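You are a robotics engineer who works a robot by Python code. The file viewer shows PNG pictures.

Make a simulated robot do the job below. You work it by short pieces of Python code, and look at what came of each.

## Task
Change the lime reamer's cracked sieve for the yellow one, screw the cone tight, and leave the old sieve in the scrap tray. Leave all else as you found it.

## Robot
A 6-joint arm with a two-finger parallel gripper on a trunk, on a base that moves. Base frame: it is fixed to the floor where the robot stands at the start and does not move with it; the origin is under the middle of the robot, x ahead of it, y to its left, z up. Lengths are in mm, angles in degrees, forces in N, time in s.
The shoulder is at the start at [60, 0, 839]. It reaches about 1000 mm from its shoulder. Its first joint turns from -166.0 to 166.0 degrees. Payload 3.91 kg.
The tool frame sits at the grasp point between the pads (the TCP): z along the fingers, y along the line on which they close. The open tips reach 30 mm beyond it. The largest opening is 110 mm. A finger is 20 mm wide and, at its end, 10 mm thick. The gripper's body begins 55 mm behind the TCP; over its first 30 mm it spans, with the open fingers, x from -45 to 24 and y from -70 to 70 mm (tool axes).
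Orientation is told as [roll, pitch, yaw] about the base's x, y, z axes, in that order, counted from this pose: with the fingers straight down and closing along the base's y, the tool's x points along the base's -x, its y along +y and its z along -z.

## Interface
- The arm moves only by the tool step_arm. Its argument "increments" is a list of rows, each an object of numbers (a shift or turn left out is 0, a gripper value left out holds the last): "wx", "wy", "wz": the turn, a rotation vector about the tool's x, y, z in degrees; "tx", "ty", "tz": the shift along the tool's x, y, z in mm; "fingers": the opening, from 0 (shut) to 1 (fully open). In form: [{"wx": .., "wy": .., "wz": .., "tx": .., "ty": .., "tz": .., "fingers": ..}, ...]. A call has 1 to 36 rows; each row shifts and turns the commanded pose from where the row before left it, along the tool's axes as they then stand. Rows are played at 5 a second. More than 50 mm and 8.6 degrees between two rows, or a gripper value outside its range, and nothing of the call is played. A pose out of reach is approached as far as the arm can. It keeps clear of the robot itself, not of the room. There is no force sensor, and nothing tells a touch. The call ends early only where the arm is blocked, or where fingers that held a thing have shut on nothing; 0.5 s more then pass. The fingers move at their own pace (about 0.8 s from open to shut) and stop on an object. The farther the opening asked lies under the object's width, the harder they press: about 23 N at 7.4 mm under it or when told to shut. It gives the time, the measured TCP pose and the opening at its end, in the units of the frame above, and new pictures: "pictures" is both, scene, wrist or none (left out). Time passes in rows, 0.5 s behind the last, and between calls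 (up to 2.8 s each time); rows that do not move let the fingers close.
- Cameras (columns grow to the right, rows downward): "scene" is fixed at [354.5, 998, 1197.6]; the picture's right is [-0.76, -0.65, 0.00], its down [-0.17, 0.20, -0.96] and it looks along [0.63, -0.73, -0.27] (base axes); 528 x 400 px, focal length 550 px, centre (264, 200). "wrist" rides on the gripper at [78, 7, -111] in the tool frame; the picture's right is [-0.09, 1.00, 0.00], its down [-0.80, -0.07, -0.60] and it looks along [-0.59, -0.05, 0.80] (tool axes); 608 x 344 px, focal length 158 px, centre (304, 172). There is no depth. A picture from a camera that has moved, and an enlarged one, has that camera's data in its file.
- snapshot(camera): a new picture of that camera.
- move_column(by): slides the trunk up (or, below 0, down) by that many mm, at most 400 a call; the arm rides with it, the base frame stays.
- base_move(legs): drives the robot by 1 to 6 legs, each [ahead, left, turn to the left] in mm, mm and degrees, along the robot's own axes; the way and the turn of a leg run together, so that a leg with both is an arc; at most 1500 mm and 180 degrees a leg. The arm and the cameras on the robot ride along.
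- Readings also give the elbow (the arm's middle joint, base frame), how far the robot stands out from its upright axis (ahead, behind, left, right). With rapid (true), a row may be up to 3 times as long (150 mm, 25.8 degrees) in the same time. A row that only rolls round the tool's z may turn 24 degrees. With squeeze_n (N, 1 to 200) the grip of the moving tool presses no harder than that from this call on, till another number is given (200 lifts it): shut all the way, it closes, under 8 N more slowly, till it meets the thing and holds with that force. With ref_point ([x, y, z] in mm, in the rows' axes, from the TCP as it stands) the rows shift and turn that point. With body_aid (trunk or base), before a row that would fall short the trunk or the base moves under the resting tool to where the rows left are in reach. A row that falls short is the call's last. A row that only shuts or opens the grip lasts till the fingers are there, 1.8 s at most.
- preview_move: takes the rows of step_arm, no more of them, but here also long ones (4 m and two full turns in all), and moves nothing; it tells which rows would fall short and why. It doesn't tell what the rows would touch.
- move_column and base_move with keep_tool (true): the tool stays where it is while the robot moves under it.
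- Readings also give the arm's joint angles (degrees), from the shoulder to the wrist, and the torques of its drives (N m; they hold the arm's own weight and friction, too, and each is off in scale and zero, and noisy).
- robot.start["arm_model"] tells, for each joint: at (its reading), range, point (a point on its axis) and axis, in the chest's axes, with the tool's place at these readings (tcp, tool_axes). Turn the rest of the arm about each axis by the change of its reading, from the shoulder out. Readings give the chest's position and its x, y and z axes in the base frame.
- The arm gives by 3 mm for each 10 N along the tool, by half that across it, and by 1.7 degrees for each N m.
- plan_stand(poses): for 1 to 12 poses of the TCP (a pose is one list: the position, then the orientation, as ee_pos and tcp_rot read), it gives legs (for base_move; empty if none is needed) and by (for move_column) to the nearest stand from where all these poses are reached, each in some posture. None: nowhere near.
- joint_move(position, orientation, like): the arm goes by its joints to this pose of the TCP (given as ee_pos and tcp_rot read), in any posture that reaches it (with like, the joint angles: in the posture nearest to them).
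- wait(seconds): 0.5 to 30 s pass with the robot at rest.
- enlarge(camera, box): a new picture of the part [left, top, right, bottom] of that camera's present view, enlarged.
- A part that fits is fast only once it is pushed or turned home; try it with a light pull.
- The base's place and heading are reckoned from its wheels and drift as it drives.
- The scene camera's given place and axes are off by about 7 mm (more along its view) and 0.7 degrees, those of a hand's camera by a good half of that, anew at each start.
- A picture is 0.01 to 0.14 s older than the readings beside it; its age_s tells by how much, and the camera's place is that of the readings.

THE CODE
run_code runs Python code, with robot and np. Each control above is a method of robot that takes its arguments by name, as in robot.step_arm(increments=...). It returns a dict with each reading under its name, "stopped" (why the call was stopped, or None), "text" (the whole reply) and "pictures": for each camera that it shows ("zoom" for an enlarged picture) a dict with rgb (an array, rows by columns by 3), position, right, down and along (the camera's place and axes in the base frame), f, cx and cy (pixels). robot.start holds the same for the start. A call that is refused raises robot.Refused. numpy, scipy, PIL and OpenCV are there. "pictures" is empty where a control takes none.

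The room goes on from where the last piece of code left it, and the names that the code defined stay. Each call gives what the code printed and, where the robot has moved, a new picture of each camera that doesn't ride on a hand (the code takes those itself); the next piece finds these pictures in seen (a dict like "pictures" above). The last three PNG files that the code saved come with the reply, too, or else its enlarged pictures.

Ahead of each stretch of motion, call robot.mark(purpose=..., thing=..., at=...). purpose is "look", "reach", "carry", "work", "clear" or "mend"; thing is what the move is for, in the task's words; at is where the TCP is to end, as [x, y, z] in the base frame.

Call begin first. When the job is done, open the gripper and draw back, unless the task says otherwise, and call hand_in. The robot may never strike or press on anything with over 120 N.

Request:
begin()

```text
The code runs in /workdir/runs/start0.
t: 0.0
ee_pos: [545.0, 496.4, 1010.3]
tcp_rot: [0.1, -0.2, 2.0]
gripper_width: 110.4
joint angles: [-51.1, 58.4, 0.0, 6.3, 0.0, 115.0, 49.2]
joint torques: [-0.11, -21.91, 1.31, -6.42, -0.71, -0.26, -0.23]
elbow: [270.7, 265.9, 1106.1]
trunk travel left (down, up): [-254.0, 286.0]
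robot x, y, heading: [0.3, -2.9, -0.1]
stands out: [594.0, 280.0, 593.0, 280.0]
chest position: [1.1, 0.7, 838.5]
chest axes: [[1.0, 0.0, -0.0011], [0.0, 1.0, -0.0019], [0.0011, 0.0019, 1.0]]
at 0 s; pictures: scene
```

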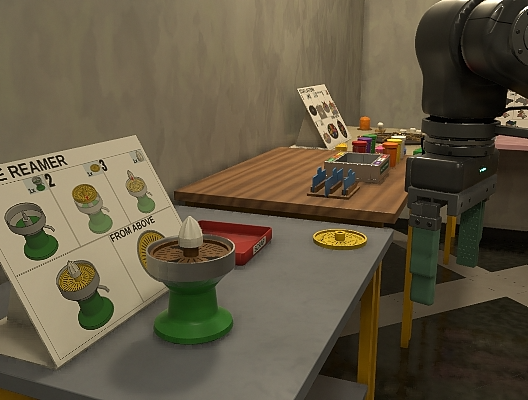

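```python
from PIL import Image
print({k:v for k,v in robot.start.items() if k not in('pictures',)})
def save(p,name,s=1):
    im=Image.fromarray(np.asarray(p['rgb']).astype(np.uint8))
    if s!=1: im=im.resize((int(im.width*s),int(im.height*s)),Image.LANCZOS)
    im.save(name)
r=robot.snapshot(camera='wrist'); W0=r['pictures']['wrist']; save(W0,'w.png',2)
r=robot.enlarge(camera='scene',box=[0,125,200,375]); save(r['pictures']['zoom'],'card.png'); print(r['text'])
r=robot.enlarge(camera='scene',box=[130,200,290,350]); save(r['pictures']['zoom'],'reamer.png'); print({k:v for k,v in r['pictures']['zoom'].items() if k!='rgb'})
```

```text
{'stopped': None, 'text': 't: 0.0\nee_pos: [545.0, 496.4, 1010.3]\ntcp_rot: [0.1, -0.2, 2.0]\ngripper_width: 110.4\njoint angles: [-51.1, 58.4, 0.0, 6.3, 0.0, 115.0, 49.2]\njoint torques: [-0.11, -21.91, 1.31, -6.42, -0.71, -0.26, -0.23]\nelbow: [270.7, 265.9, 1106.1]\ntrunk travel left (down, up): [-254.0, 286.0]\nrobot x, y, heading: [0.3, -2.9, -0.1]\nstands out: [594.0, 280.0, 593.0, 280.0]\nchest position: [1.1, 0.7, 838.5]\nchest axes: [[1.0, 0.0, -0.0011], [0.0, 1.0, -0.0019], [0.0011, 0.0019, 1.0]]', 't': 0.0, 'ee_pos': [545.0, 496.4, 1010.3], 'tcp_rot': [0.1, -0.2, 2.0], 'gripper_width': 110.4, 'joint angles': [-51.1, 58.4, 0.0, 6.3, 0.0, 115.0, 49.2], 'joint torques': [-0.11, -21.91, 1.31, -6.42, -0.71, -0.26, -0.23], 'elbow': [270.7, 265.9, 1106.1], 'trunk travel left (down, up)': [-254.0, 286.0], 'robot x, y, heading': [0.3, -2.9, -0.1], 'stands out': [594.0, 280.0, 593.0, 280.0], 'chest position': [1.1, 0.7, 838.5], 'chest axes': [[1.0, 0.0, -0.0011], [0.0, 1.0, -0.0019], [0.0011, 0.0019, 1.0]], 'arm_model': {'at': [-51.11, 58.38, 0.0, 6.26, 0.0, 115.04, 49.21], 'range': [[-164.0, 164.0], [-84.0, 118.0], [0.0, 0.0], [2.0, 152.0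], [-164.0, 164.0], [-115.0, 115.0], [-172.0, 172.0]], 'point': [[59.2, -1.3, -179.8], [59.0, -1.6, 0.2], [127.9, 83.7, 68.1], [272.2, 262.4, 269.0], [351.0, 360.1, 273.4], [540.4, 491.2, 378.7], [540.8, 491.7, 308.7]], 'axis': [[0.0011, 0.0019, -1.0], [-0.7783, 0.6279, 0.0003], [0.0, 0.0, 0.0], [-0.7783, 0.6279, 0.0003], [0.5669, 0.7025, 0.4303], [-0.7783, 0.6279, 0.0003], [0.0047, 0.0063, -1.0]], 'slides': [False, False, False, False, False, False, False], 'tcp': [541.4, 492.5, 173.7], 'tool_axes': [[-0.9994, -0.033, -0.0049], [-0.033, 0.9994, 0.0061], [0.0047, 0.0063, -1.0]]}}
1.60 times; it has an f, cx and cy of its own
{'position': array([ 354.5,  998. , 1197.6]), 'right': array([-0.7581, -0.6522,  0.    ]), 'down': array([-0.1739,  0.2021, -0.9638]), 'along': array([ 0.6286, -0.7306, -0.2666]), 'f': 1465.3, 'cx': 408.0, 'cy': 0.0, 'age_s': 0.067}
at 0 s; pictures: w.png, card.png, reamer.png
```

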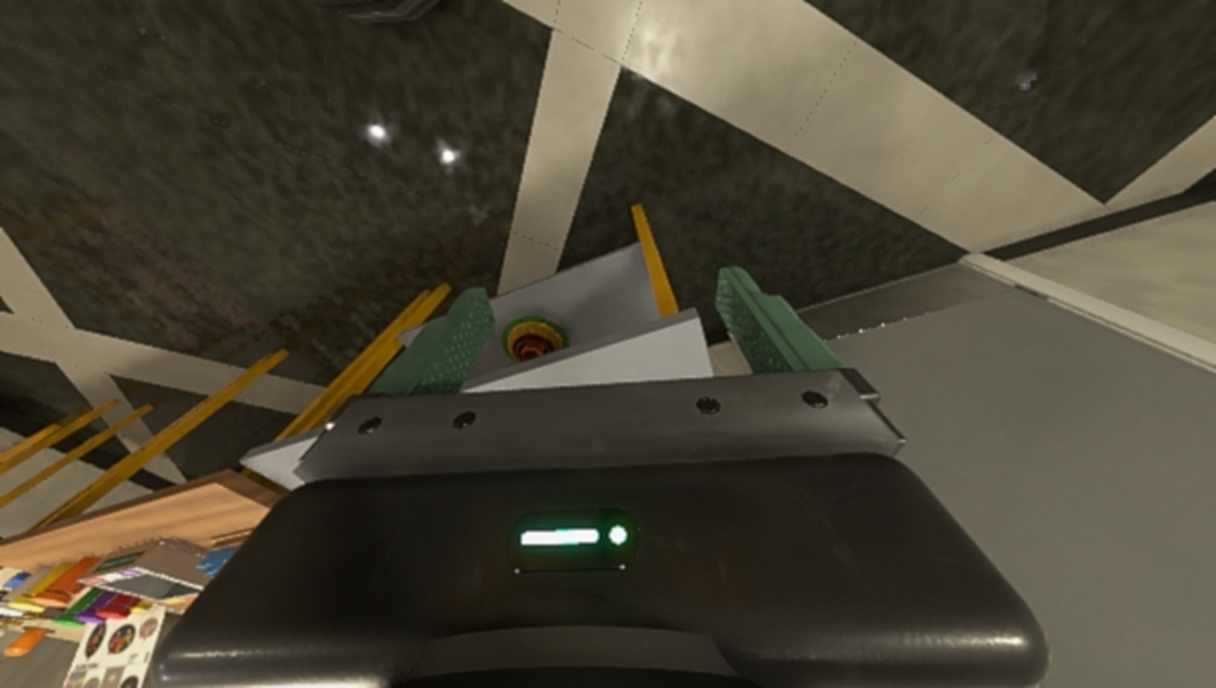

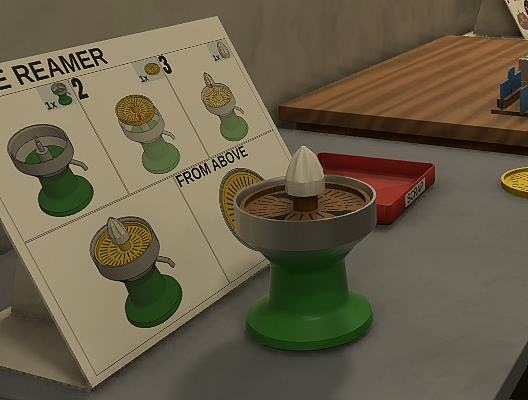

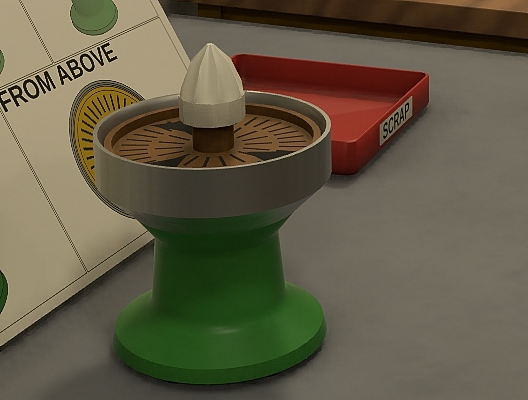

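```python
def zoom(cam,box,name,s=2):
    r=robot.enlarge(camera=cam,box=box); p=r['pictures']['zoom']; save(p,name,s); return p
Z1=zoom('scene',[0,160,88,270],'a.png')
Z2=zoom('scene',[60,145,170,245],'b.png')
Z3=zoom('scene',[40,250,130,335],'c.png')
```

```text
at 0 s; pictures: a.png, b.png, c.png
```

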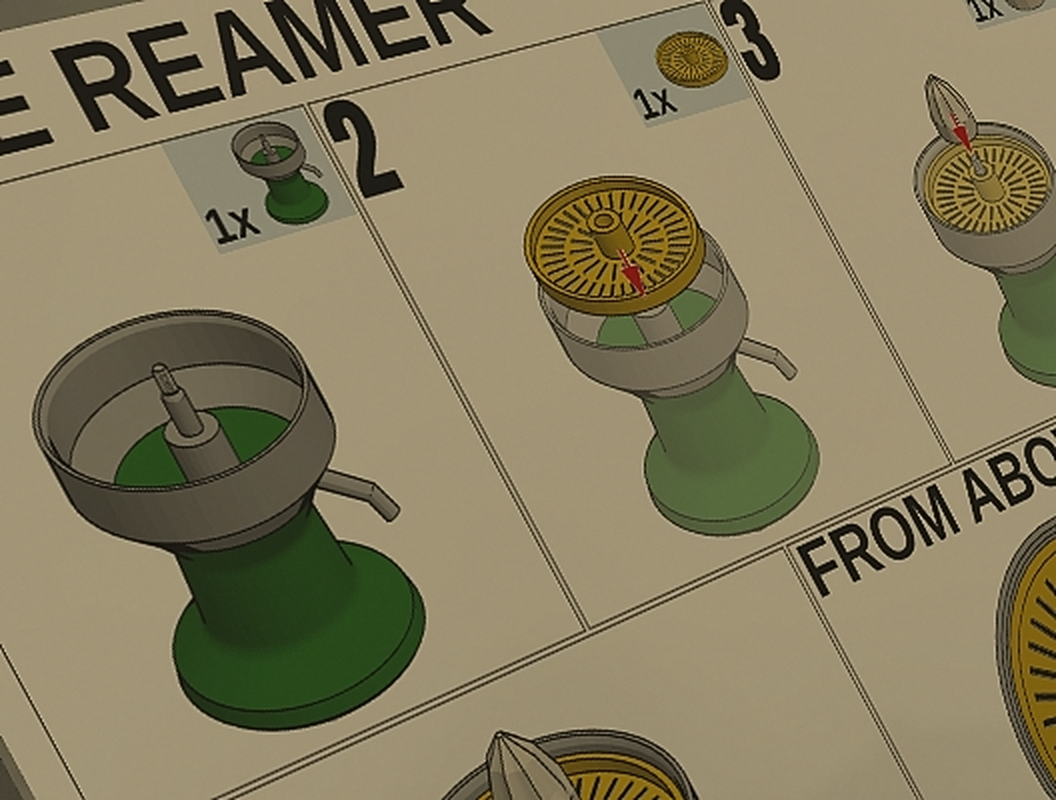

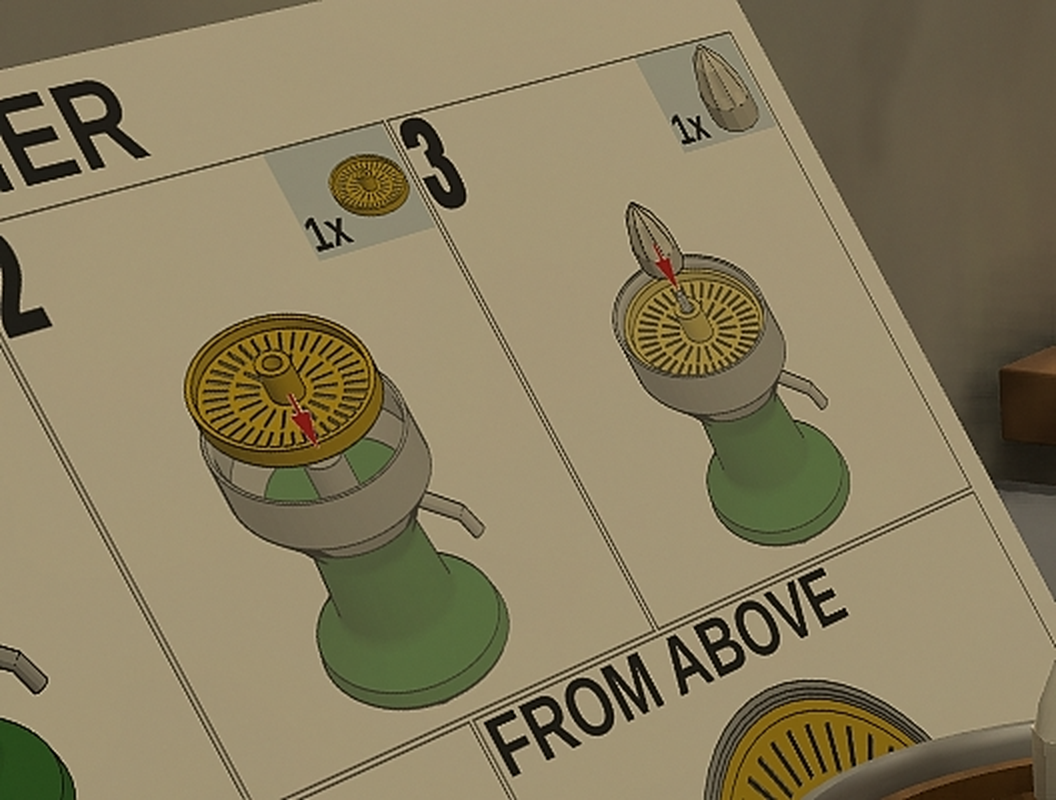

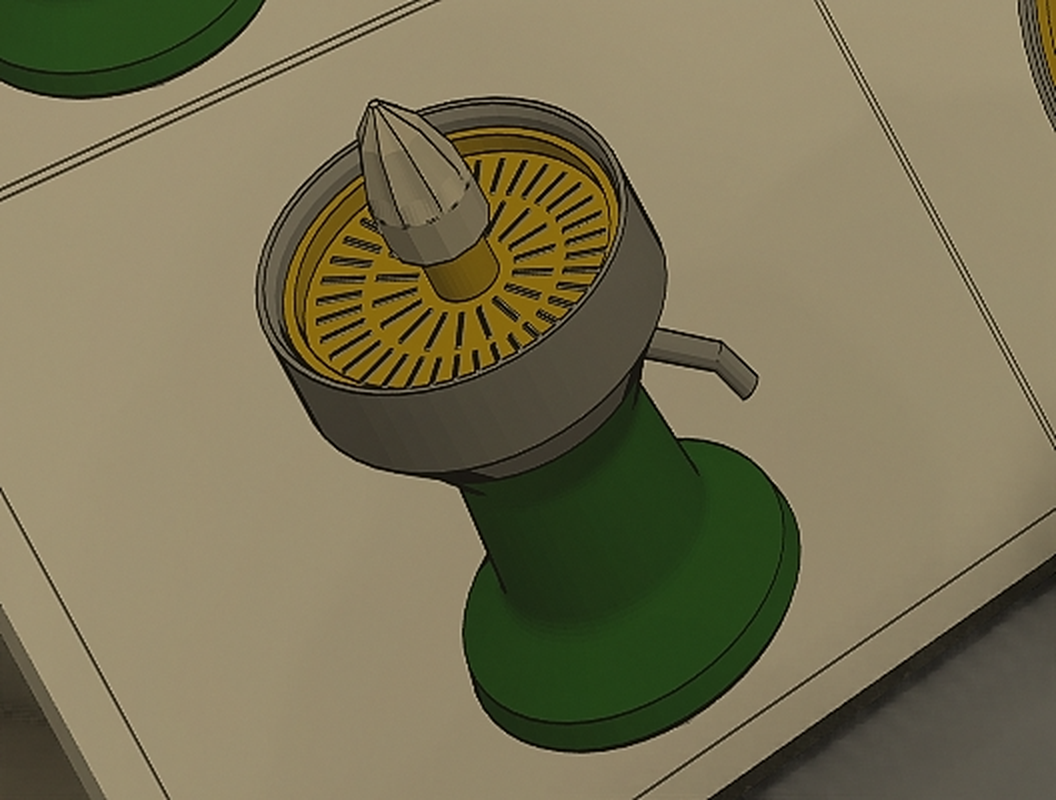

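```python
Z4=zoom('scene',[146,210,240,281],'a.png')
Z5=zoom('scene',[296,206,384,273],'b.png')
Z6=zoom('scene',[190,205,280,273],'c.png')
for z in (Z4,Z5,Z6): print(z['f'],z['cx'],z['cy'],z['rgb'].shape)
```

```text
3086.5 662.8 -55.6 (400, 528, 3)
3280.6 -189.7 -35.8 (400, 528, 3)
3223.7 434.1 -28.8 (400, 528, 3)
at 0 s; pictures: a.png, b.png, c.png
```

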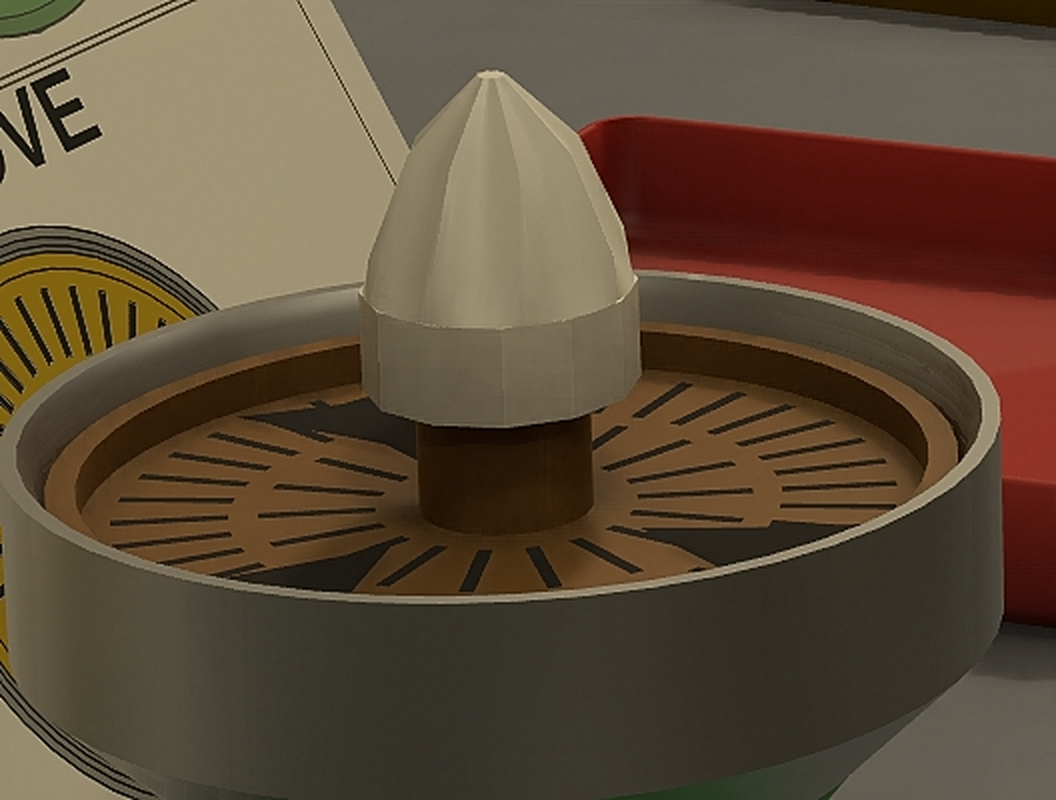

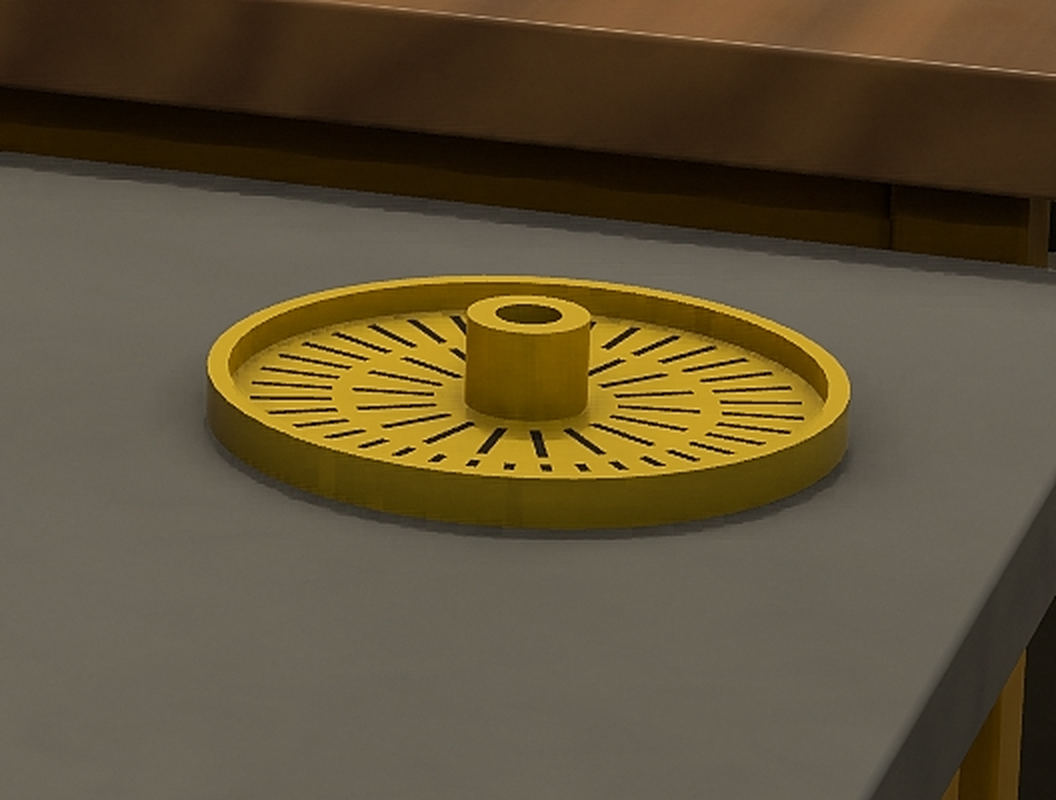

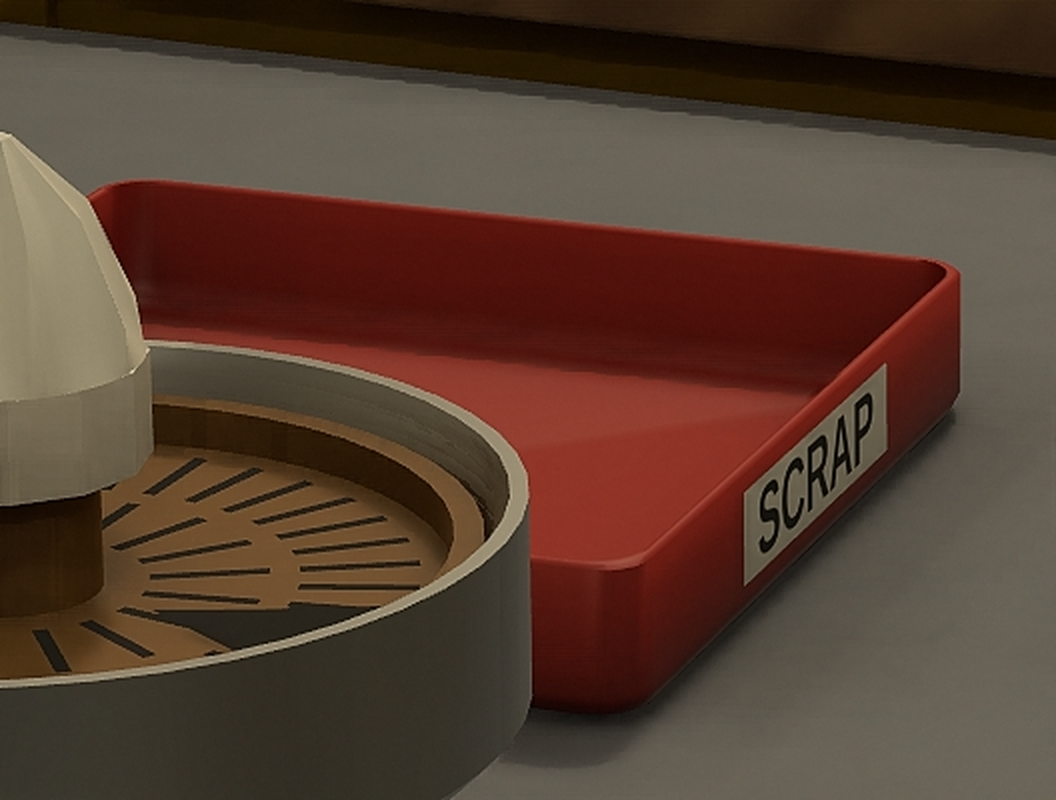

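```python
S0=robot.snapshot(camera='scene')['pictures']['scene']
Z7=zoom('scene',[370,190,500,320],'a.png')
Z8=zoom('wrist',[100,190,220,260],'b.png')
Z9=zoom('wrist',[220,110,420,220],'c.png')
for z in (Z7,Z8,Z9,W0): print({k:v for k,v in z.items() if k!='rgb'},z['rgb'].shape)
```

```text
{'position': array([ 354.5,  998. , 1197.6]), 'right': array([-0.7581, -0.6522,  0.    ]), 'down': array([-0.1739,  0.2021, -0.9638]), 'along': array([ 0.6286, -0.7306, -0.2666]), 'f': 1690.8, 'cx': -262.2, 'cy': 30.8, 'age_s': 0.067} (400, 528, 3)
{'position': array([ 465.5,  500.5, 1121.4]), 'right': array([0.0558, 0.9985, 0.0016]), 'down': array([ 0.8011, -0.0457,  0.5968]), 'along': array([ 0.596 , -0.0319, -0.8024]), 'f': 774.6, 'cx': 1011.7, 'cy': -88.5, 'age_s': 0.046} (344, 608, 3)
{'position': array([ 465.5,  500.5, 1121.4]), 'right': array([0.0558, 0.9985, 0.0016]), 'down': array([ 0.8011, -0.0457,  0.5968]), 'along': array([ 0.596 , -0.0319, -0.8024]), 'f': 479.2, 'cx': 255.4, 'cy': 193.3, 'age_s': 0.046} (344, 608, 3)
{'position': array([ 465.5,  500.5, 1121.4]), 'right': array([0.0558, 0.9985, 0.0016]), 'down': array([ 0.8011, -0.0457,  0.5968]), 'along': array([ 0.596 , -0.0319, -0.8024]), 'f': 157.6, 'cx': 304.0, 'cy': 172.0, 'age_s': 0.046} (344, 608, 3)
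at 0 s; pictures: a.png, b.png, c.png
```

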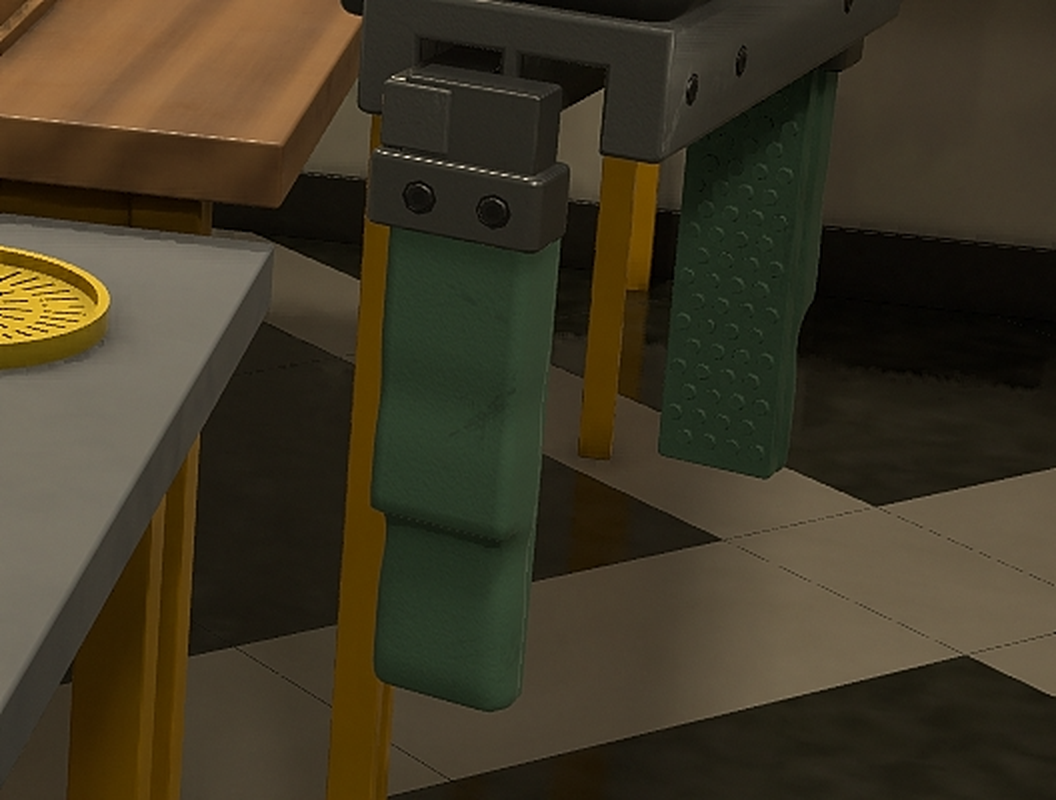

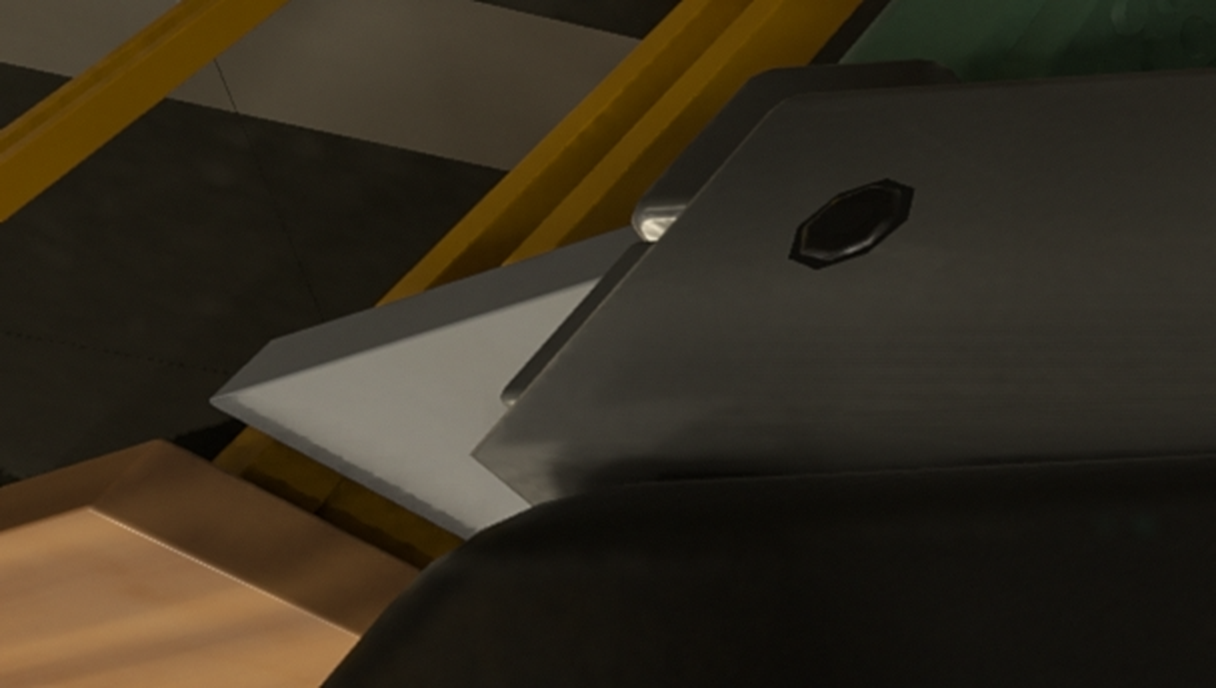

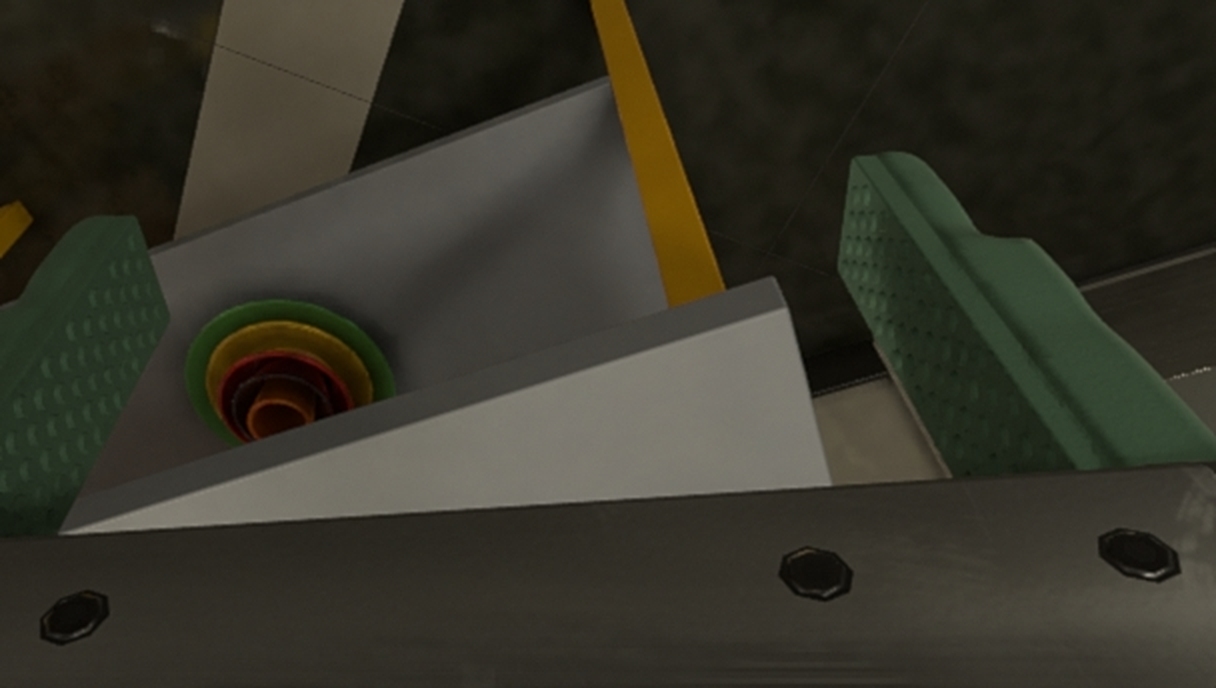

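```python
from scipy.spatial.transform import Rotation as Rot
np.set_printoptions(precision=2,suppress=True)
def ray(p,u,v,s=1):
    u=u/s;v=v/s
    d=np.array(p['along'])+np.array(p['right'])*(u-p['cx'])/p['f']+np.array(p['down'])*(v-p['cy'])/p['f']
    return np.array(p['position'],float),d/np.linalg.norm(d)
def tri(*rays):
    A=np.zeros((3,3));b=np.zeros(3)
    for o,d in rays:
        M=np.eye(3)-np.outer(d,d);A+=M;b+=M@o
    x=np.linalg.solve(A,b)
    return x,[np.linalg.norm(np.cross(x-o,d)) for o,d in rays]
def onz(r,z):
    o,d=r; return o+d*(z-o[2])/d[2]
def proj(p,X,s=1):
    d=np.asarray(X,float)-p['position']; z=d@p['along']
    return np.stack([(p['cx']+p['f']*(d@p['right'])/z)*s,(p['cy']+p['f']*(d@p['down'])/z)*s],-1)
R0=np.diag([-1.,1,-1])
def Rt(rpy): return Rot.from_euler('xyz',rpy,degrees=True).as_matrix()@R0
print(tri(ray(Z7,272,243,2),ray(Z8,210,402,2)))
print(tri(ray(Z7,282,143,2),ray(Z8,90,508,2)))
print(tri(ray(Z7,279,207,2),ray(Z8,160,440,2)))
R=Rt([0.1,-0.2,2.0]);P=np.array([545.0, 496.4, 1010.3])
for pt in ([10,-55.2,30],[-10,-55.2,30],[10,55.2,30],[-10,55.2,30],[10,65,30],[-10,65,30]):
    print(pt,proj(Z7,P+R@pt,2),proj(Z9,P+R@pt,2))
```

```text
(array([1027.95, -329.64,  719.44]), [np.float64(6.674162860580654), np.float64(6.674162860580738)])
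(array([1027.95, -333.35,  766.99]), [np.float64(7.866520727677951), np.float64(7.866520727678011)])
(array([1029.59, -337.06,  735.31]), [np.float64(7.619561664007432), np.float64(7.619561664007318)])
[10, -55.2, 30] [787.73 442.14] [172.61 239.33]
[-10, -55.2, 30] [671.84 414.96] [206.43 340.09]
[10, 55.2, 30] [537.15 660.94] [853.1  182.97]
[-10, 55.2, 30] [408.26 624.14] [838.97 291.48]
[10, 65, 30] [510.79 683.96] [916.1  177.75]
[-10, 65, 30] [380.64 646.06] [897.35 286.99]
at 0 s; pictures: none, as the robot has not moved
```

```python
print('feet',onz(ray(W0,637,205,2),0),onz(ray(W0,447,284,2),0),onz(ray(W0,427,290,2),0),onz(ray(W0,283,350,2),0))
print('scene feet',onz(ray(S0,405,347),0),onz(ray(Z7,597,459,2),0))
for z in (700,750,800,850):
    print(z,'cornerL',onz(ray(Z9,787,307,2),z),'cornerR',onz(ray(Z8,210,402,2),z),onz(ray(Z7,272,243,2),z),'reamer',onz(ray(S0,193,326),z),'yel',onz(ray(S0,340,241),z),'tray',onz(ray(S0,230,252),z))
Za=zoom('scene',[290,220,528,400],'a.png')
Zb=zoom('wrist',[0,0,304,172],'b.png')
Zc=zoom('wrist',[0,120,304,292],'c.png')
```

```text
feet [726.38 584.83   0.  ] [ 973.11 -151.7     0.  ] [ 993.92 -239.35    0.  ] [ 1248.83 -1002.33     0.  ]
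scene feet [1239.52 -929.11    0.  ] [ 1479.27 -1912.36     0.  ]
700 cornerL [735.48 629.   700.  ] cornerR [1067.33 -382.41  700.  ] [1043.49 -367.32  700.  ] reamer [1055.26  385.7   700.  ] yel [1105.32 -186.38  700.  ] tray [1271.04   64.67  700.  ]
750 cornerL [703.45 613.75 750.  ] cornerR [ 995.92 -277.65  750.  ] [ 974.26 -230.13  750.  ] reamer [984.85 447.23 750.  ] yel [1029.87  -67.37  750.  ] tray [1178.94  158.46  750.  ]
800 cornerL [671.42 598.51 800.  ] cornerR [ 924.51 -172.89  800.  ] [905.03 -92.94 800.  ] reamer [914.43 508.75 800.  ] yel [954.43  51.63 800.  ] tray [1086.85  252.24  800.  ]
850 cornerL [639.38 583.26 850.  ] cornerR [853.11 -68.13 850.  ] [835.8   44.25 850.  ] reamer [844.02 570.28 850.  ] yel [878.99 170.64 850.  ] tray [994.75 346.02 850.  ]
at 0 s; pictures: a.png, b.png, c.png
```

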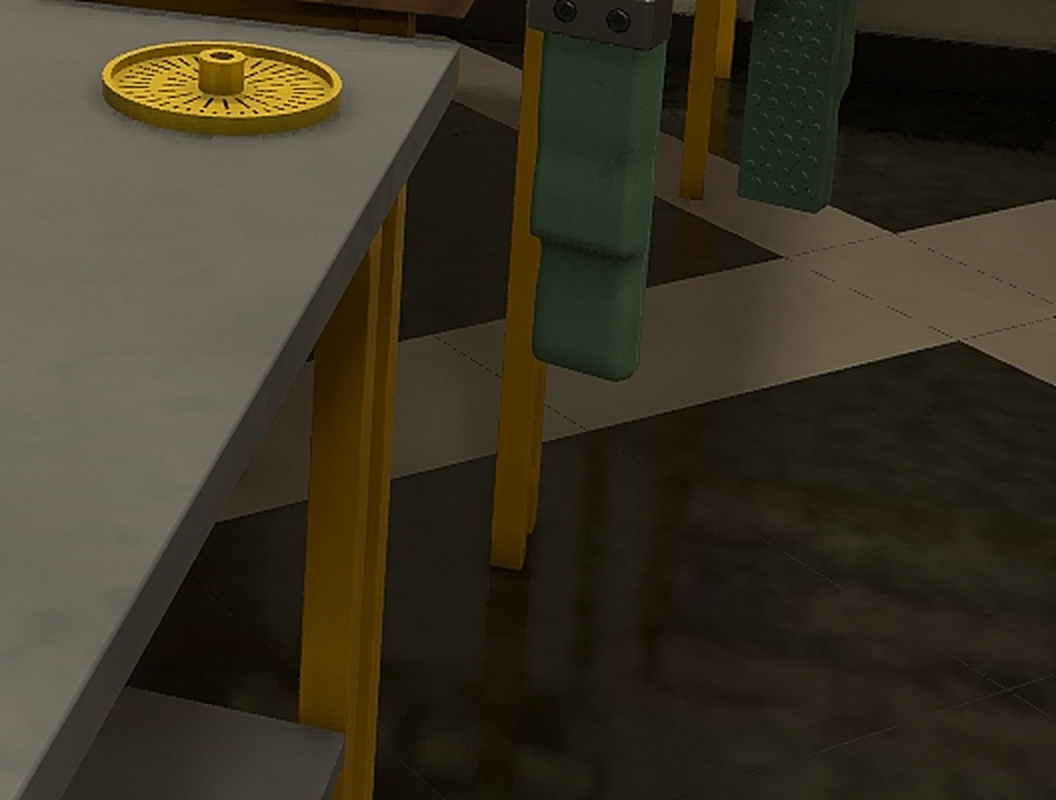

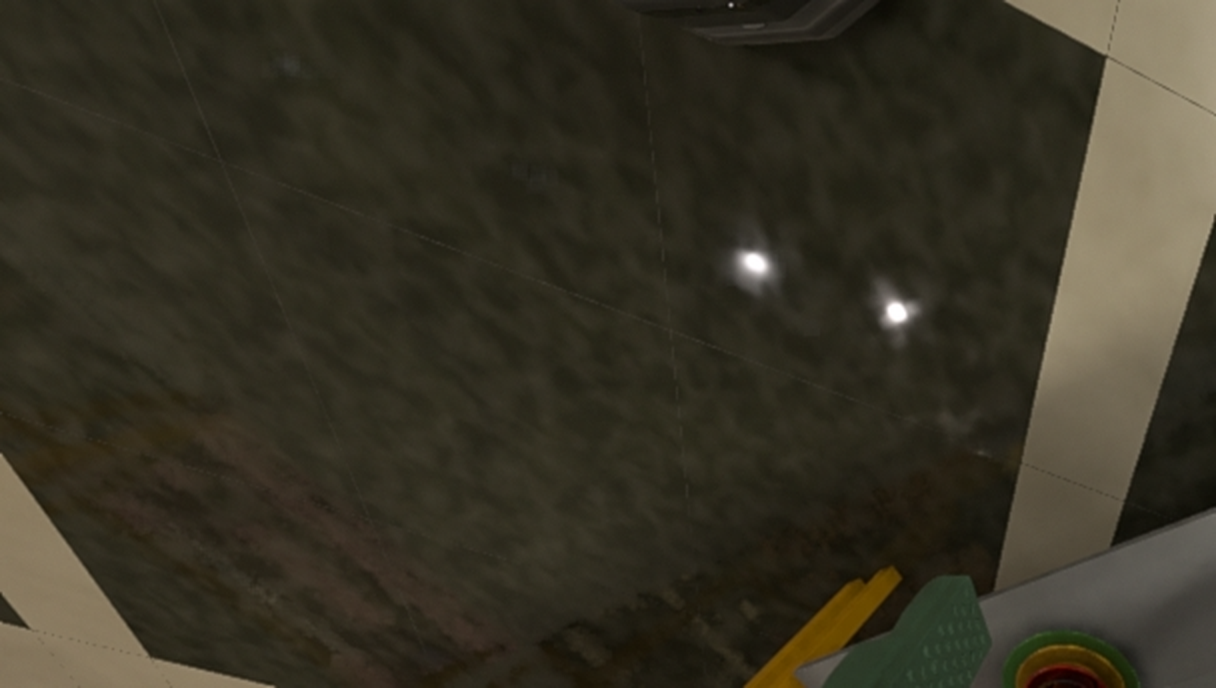

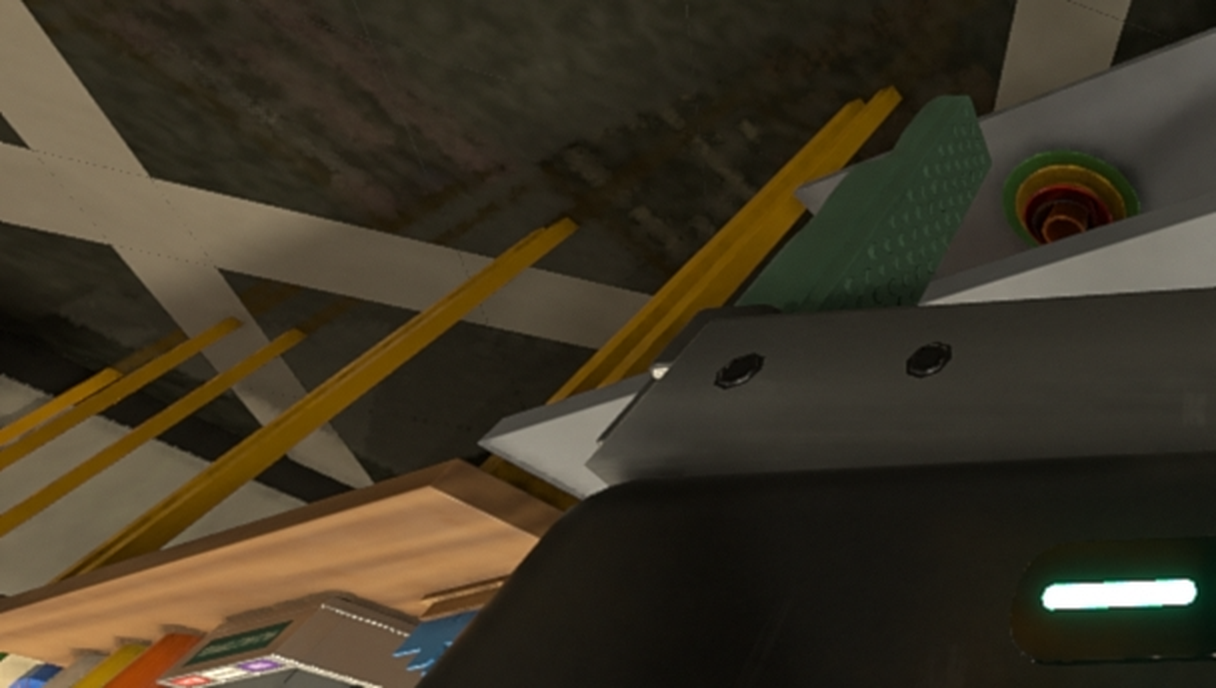

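```python
from scipy.optimize import least_squares
def corr(p,c):
    # c: shift (cam axes, mm) and rotvec (cam axes, deg)
    M=np.stack([p['right'],p['down'],p['along']],1)
    M2=M@Rot.from_rotvec(np.radians(c[3:6])).as_matrix()
    q=dict(p); q['position']=np.array(p['position'])+M@c[:3]; q['right'],q['down'],q['along']=M2.T
    return q
def rr(p,X,uv,s=2): return (proj(p,X,s)-np.array(uv))/s
floor=[((783,257),(218,268)),((895,234),(110,244)),((958,341),(150,178)),((492,567),(579,227)),((522,571),(569,218))]
free=[((272,243),(210,402)),((282,143),(90,508)),((279,207),(160,440)),((270,311),(272,340))]
tipsS=[([10,-55.2,30],(770,478)),([-10,-55.2,30],(658,455))]
tipsW=[([10,-55.2,30],(135,216)),([-10,-55.2,30],(170,318)),([10,55.2,30],(852,157)),([-10,55.2,30],(838,268))]
def res(x):
    cs,cw=x[:6],x[6:12];o=[cs/np.array([5,5,9,.5,.5,.5]),cw/np.array([3,3,6,.3,.3,.3])];i=12
    for a,b in floor:
        X=[x[i],x[i+1],0];i+=2;o+=[rr(corr(Za,cs),X,a),rr(corr(Zc,cw),X,b)]
    for a,b in free:
        X=x[i:i+3];i+=3;o+=[rr(corr(Z7,cs),X,a),rr(corr(Z8,cw),X,b)]
    for t,a in tipsS:o.append(rr(corr(Z7,cs),P+R@t,a)/3)
    for t,a in tipsW:o.append(rr(corr(Z9,cw),P+R@t,a)/3)
    return np.concatenate(o)
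x0=np.concatenate([np.zeros(12)]+[onz(ray(Za,*a,2),0)[:2] for a,b in floor]+[onz(ray(Z7,*a,2),790) for a,b in free])
s=least_squares(res,x0);print(s.x,s.cost);print(s.fun)
cs,cw=s.x[:6],s.x[6:12]
zt=s.x[24]
Sc=corr(S0,cs);Wc=corr(W0,cw)
print('cornerL',onz(ray(corr(Z9,cw),787,307,2),zt),'reamer',onz(ray(Sc,193,326),zt),'yel',onz(ray(Sc,340,241),zt),'tray',onz(ray(Sc,230,252),zt),'card',onz(ray(Sc,57,368),zt),onz(ray(Sc,168,290),zt))
print('feet',onz(ray(Wc,637,205,2),0),onz(ray(Wc,447,284,2),0))
print('wall',[onz(ray(Wc,*a,2),0) for a in [(800,305),(965,256),(1200,190)]])
print('base',[onz(ray(corr(Zb,cw),*a,2),50) for a in [(720,42),(820,40),(878,0)]])
```

```text
[   -0.78    -1.29    -4.41     0.61     0.19     0.12     2.29     2.82
     7.97     0.08     0.25     0.    1341.72 -1884.98  1260.55 -2055.13
  1094.64 -1774.65  1269.06  -961.91  1243.7   -971.58   954.73  -199.92
   777.31   955.53  -204.72   818.27   956.49  -207.06   791.     957.95
  -206.96   746.76] 6.268773308365402
[-0.16 -0.26 -0.49  1.22  0.38  0.23  0.76  0.94  1.33  0.28  0.84  0.01
 -0.16  0.22 -0.24  0.07  0.4  -0.11  0.34  0.4   0.41 -0.22  0.41  0.29
 -0.09 -0.16  0.04 -0.43 -0.48  0.3  -0.83 -0.33  0.22  0.43  0.02  0.43
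  0.16  0.42  0.    0.36 -0.07 -0.14 -0.   -0.13 -0.47 -0.83 -0.05 -0.89
  0.34  0.35 -0.15 -0.29  0.04 -0.23  0.53  0.73 -0.01 -0.38 -0.18  0.47]
cornerL [689.45 607.72 777.31] reamer [961.37 465.27 777.31] yel [1009.09  -40.63  777.31] tray [1154.02  179.48  777.31] card [1014.69  671.51  777.31] [1100.83  400.34  777.31]
feet [730.81 591.11   0.  ] [ 977.06 -139.97    0.  ]
wall [array([1147.76, 1251.98,    0.  ]), array([ 972.6 , 1796.07,    0.  ]), array([ 784.83, 2428.37,    0.  ])]
base [array([270.54, -74.12,  50.  ]), array([275.13,  45.52,  50.  ]), array([246.5 , 126.67,  50.  ])]
at 0 s; pictures: none, as the robot has not moved
```

```python
LOG=[]
def show(r): print({k:r[k] for k in ('stopped','t','ee_pos','tcp_rot','gripper_width','joint angles','joint torques') if k in r})
robot.mark(purpose='reach',thing='cone of the lime reamer',at=[980,496,1130])
r=robot.move_column(by=120); show(r)
r=robot.base_move(legs=[[435,0,0]]); print(r['text'])
cur=r
W1=robot.snapshot(camera='wrist')['pictures']['wrist']; save(W1,'w.png',2)
```

```text
{'stopped': None, 't': 1.9, 'ee_pos': [545.3, 497.5, 1128.8], 'tcp_rot': [0.1, -0.2, 2.0], 'gripper_width': 110.4, 'joint angles': [-51.1, 58.5, 0.0, 6.3, 0.0, 115.0, 49.2], 'joint torques': [-0.33, -22.29, 1.2, -6.82, -0.68, -0.2, -0.26]}
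t: 4.6
ee_pos: [979.4, 491.6, 1130.6]
tcp_rot: [-0.1, -0.2, 1.4]
gripper_width: 110.4
joint angles: [-51.2, 58.3, 0.0, 6.3, 0.0, 115.1, 49.3]
joint torques: [0.98, -21.36, 1.18, -6.53, -0.65, -0.21, -0.27]
elbow: [708.0, 261.5, 1228.3]
trunk travel left (down, up): [-375.0, 165.0]
robot x, y, heading: [432.9, 0.0, -0.6]
stands out: [592.0, 280.0, 593.0, 280.0]
chest position: [433.6, 0.8, 960.7]
chest axes: [[1.0, -0.0064, -0.0008], [0.0064, 1.0, -0.0019], [0.0008, 0.0019, 1.0]]
at 5 s; pictures: scene, w.png
```

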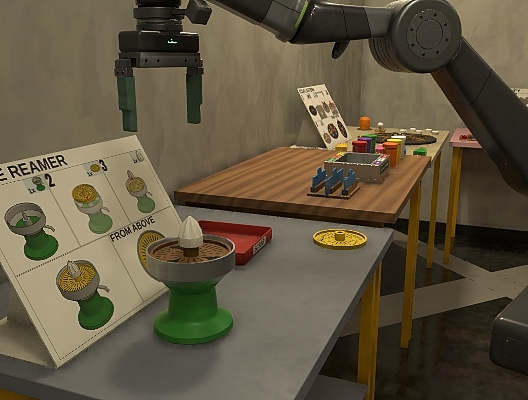

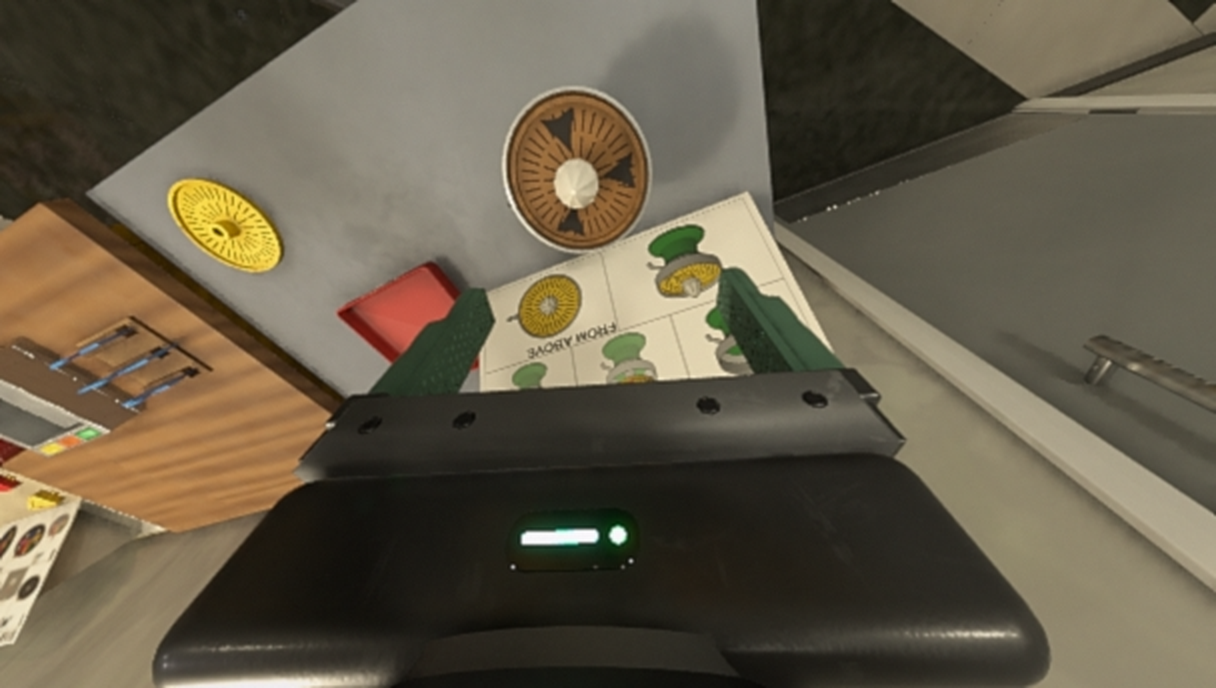

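```python
A1=zoom('wrist',[230,38,350,130],'a.png')
A2=zoom('wrist',[30,75,170,150],'b.png')
A3=zoom('scene',[105,55,215,138],'c.png')
pose1=(np.array(cur['ee_pos']),Rt(cur['tcp_rot']))
for z in (A1,A2,A3): print({k:v for k,v in z.items() if k!='rgb'})
```

```text
{'position': array([ 898.4,  497. , 1242. ]), 'right': array([0.06, 1.  , 0.  ]), 'down': array([ 0.8 , -0.05,  0.6 ]), 'along': array([ 0.6 , -0.03, -0.8 ]), 'f': 589.3, 'cx': 356.3, 'cy': 501.0, 'age_s': 0.039}
{'position': array([ 898.4,  497. , 1242. ]), 'right': array([0.06, 1.  , 0.  ]), 'down': array([ 0.8 , -0.05,  0.6 ]), 'along': array([ 0.6 , -0.03, -0.8 ]), 'f': 684.5, 'cx': 1189.9, 'cy': 430.4, 'age_s': 0.039}
{'position': array([ 354.5,  998. , 1197.6]), 'right': array([-0.76, -0.65,  0.  ]), 'down': array([-0.17,  0.2 , -0.96]), 'along': array([ 0.63, -0.73, -0.27]), 'f': 2637.6, 'cx': 763.2, 'cy': 696.8, 'age_s': 0.06}
at 5 s; pictures: a.png, b.png, c.png
```

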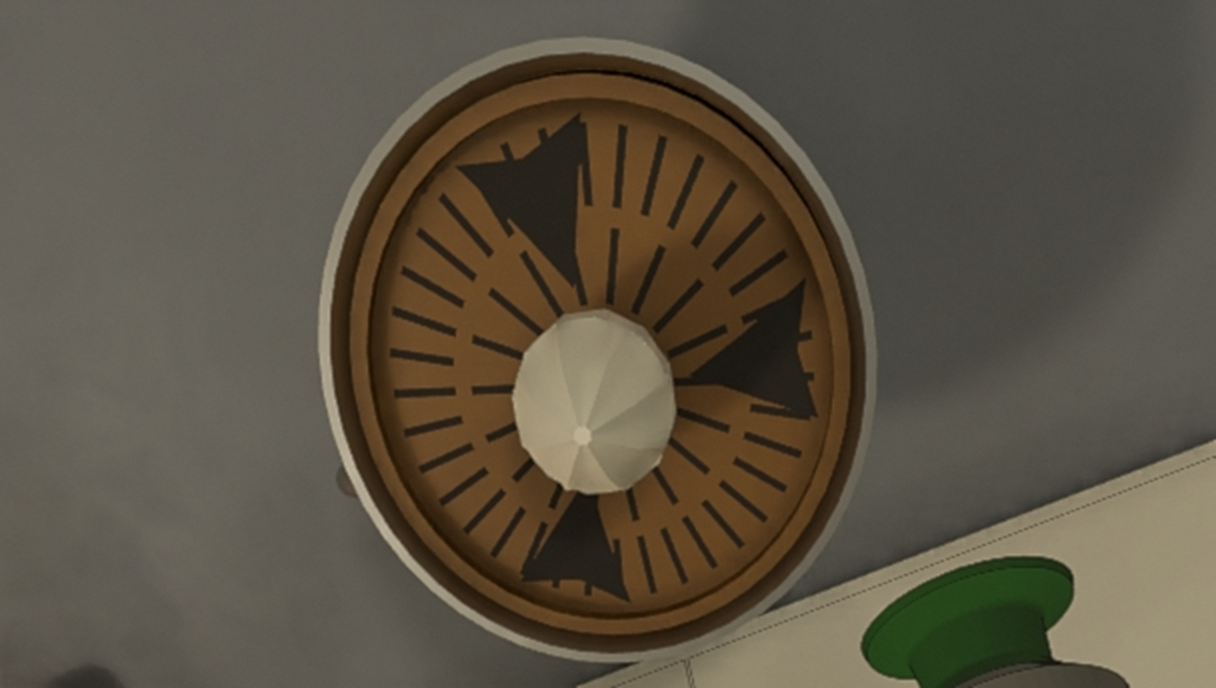

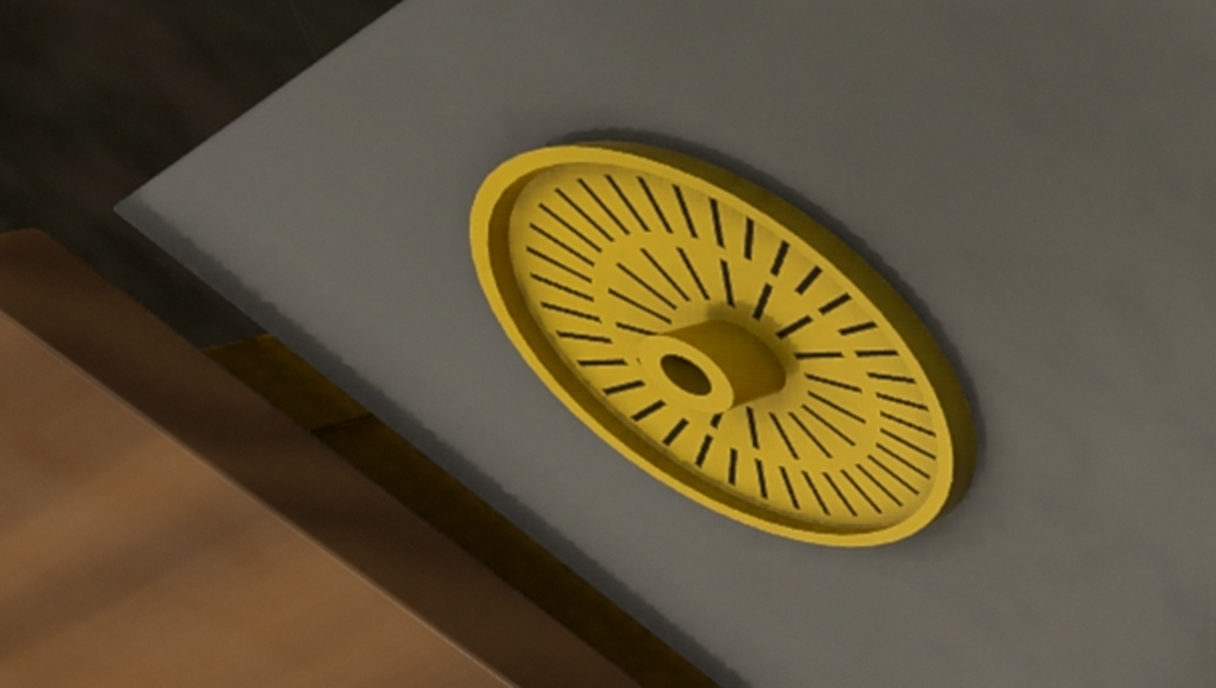

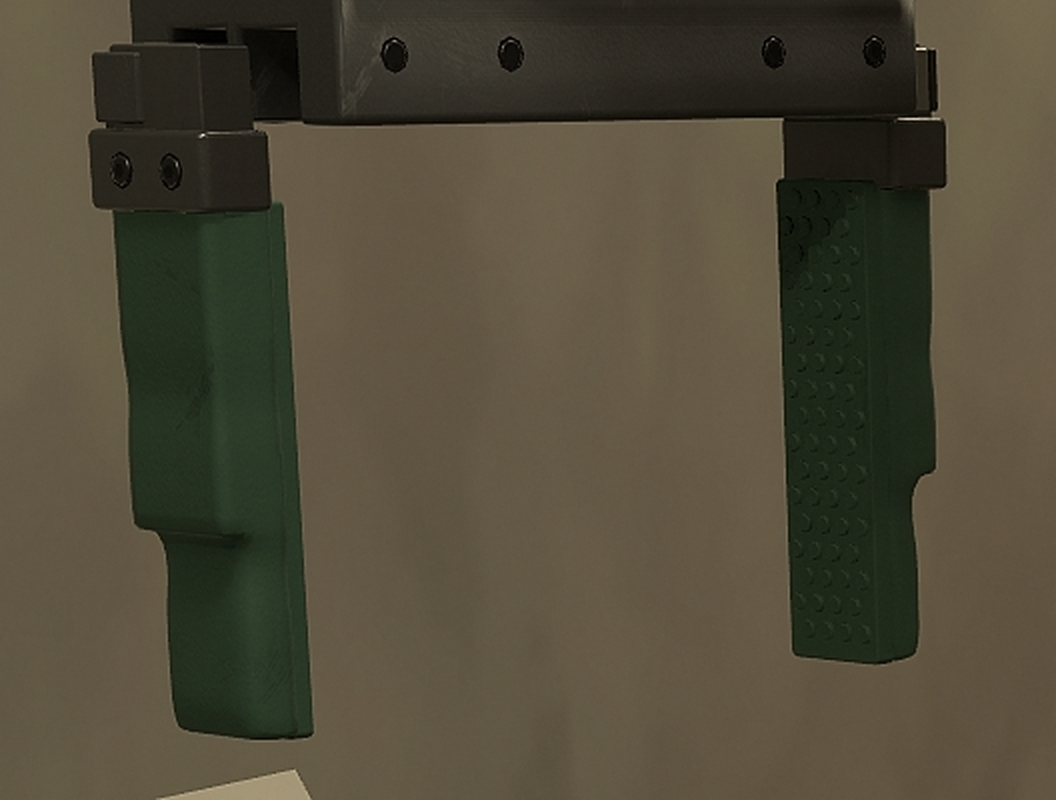

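```python
A4=zoom('wrist',[155,120,265,190],'a.png')
A5=zoom('wrist',[235,88,415,195],'b.png')
A6=zoom('scene',[0,200,200,375],'c.png')
```

```text
at 5 s; pictures: a.png, b.png, c.png
```

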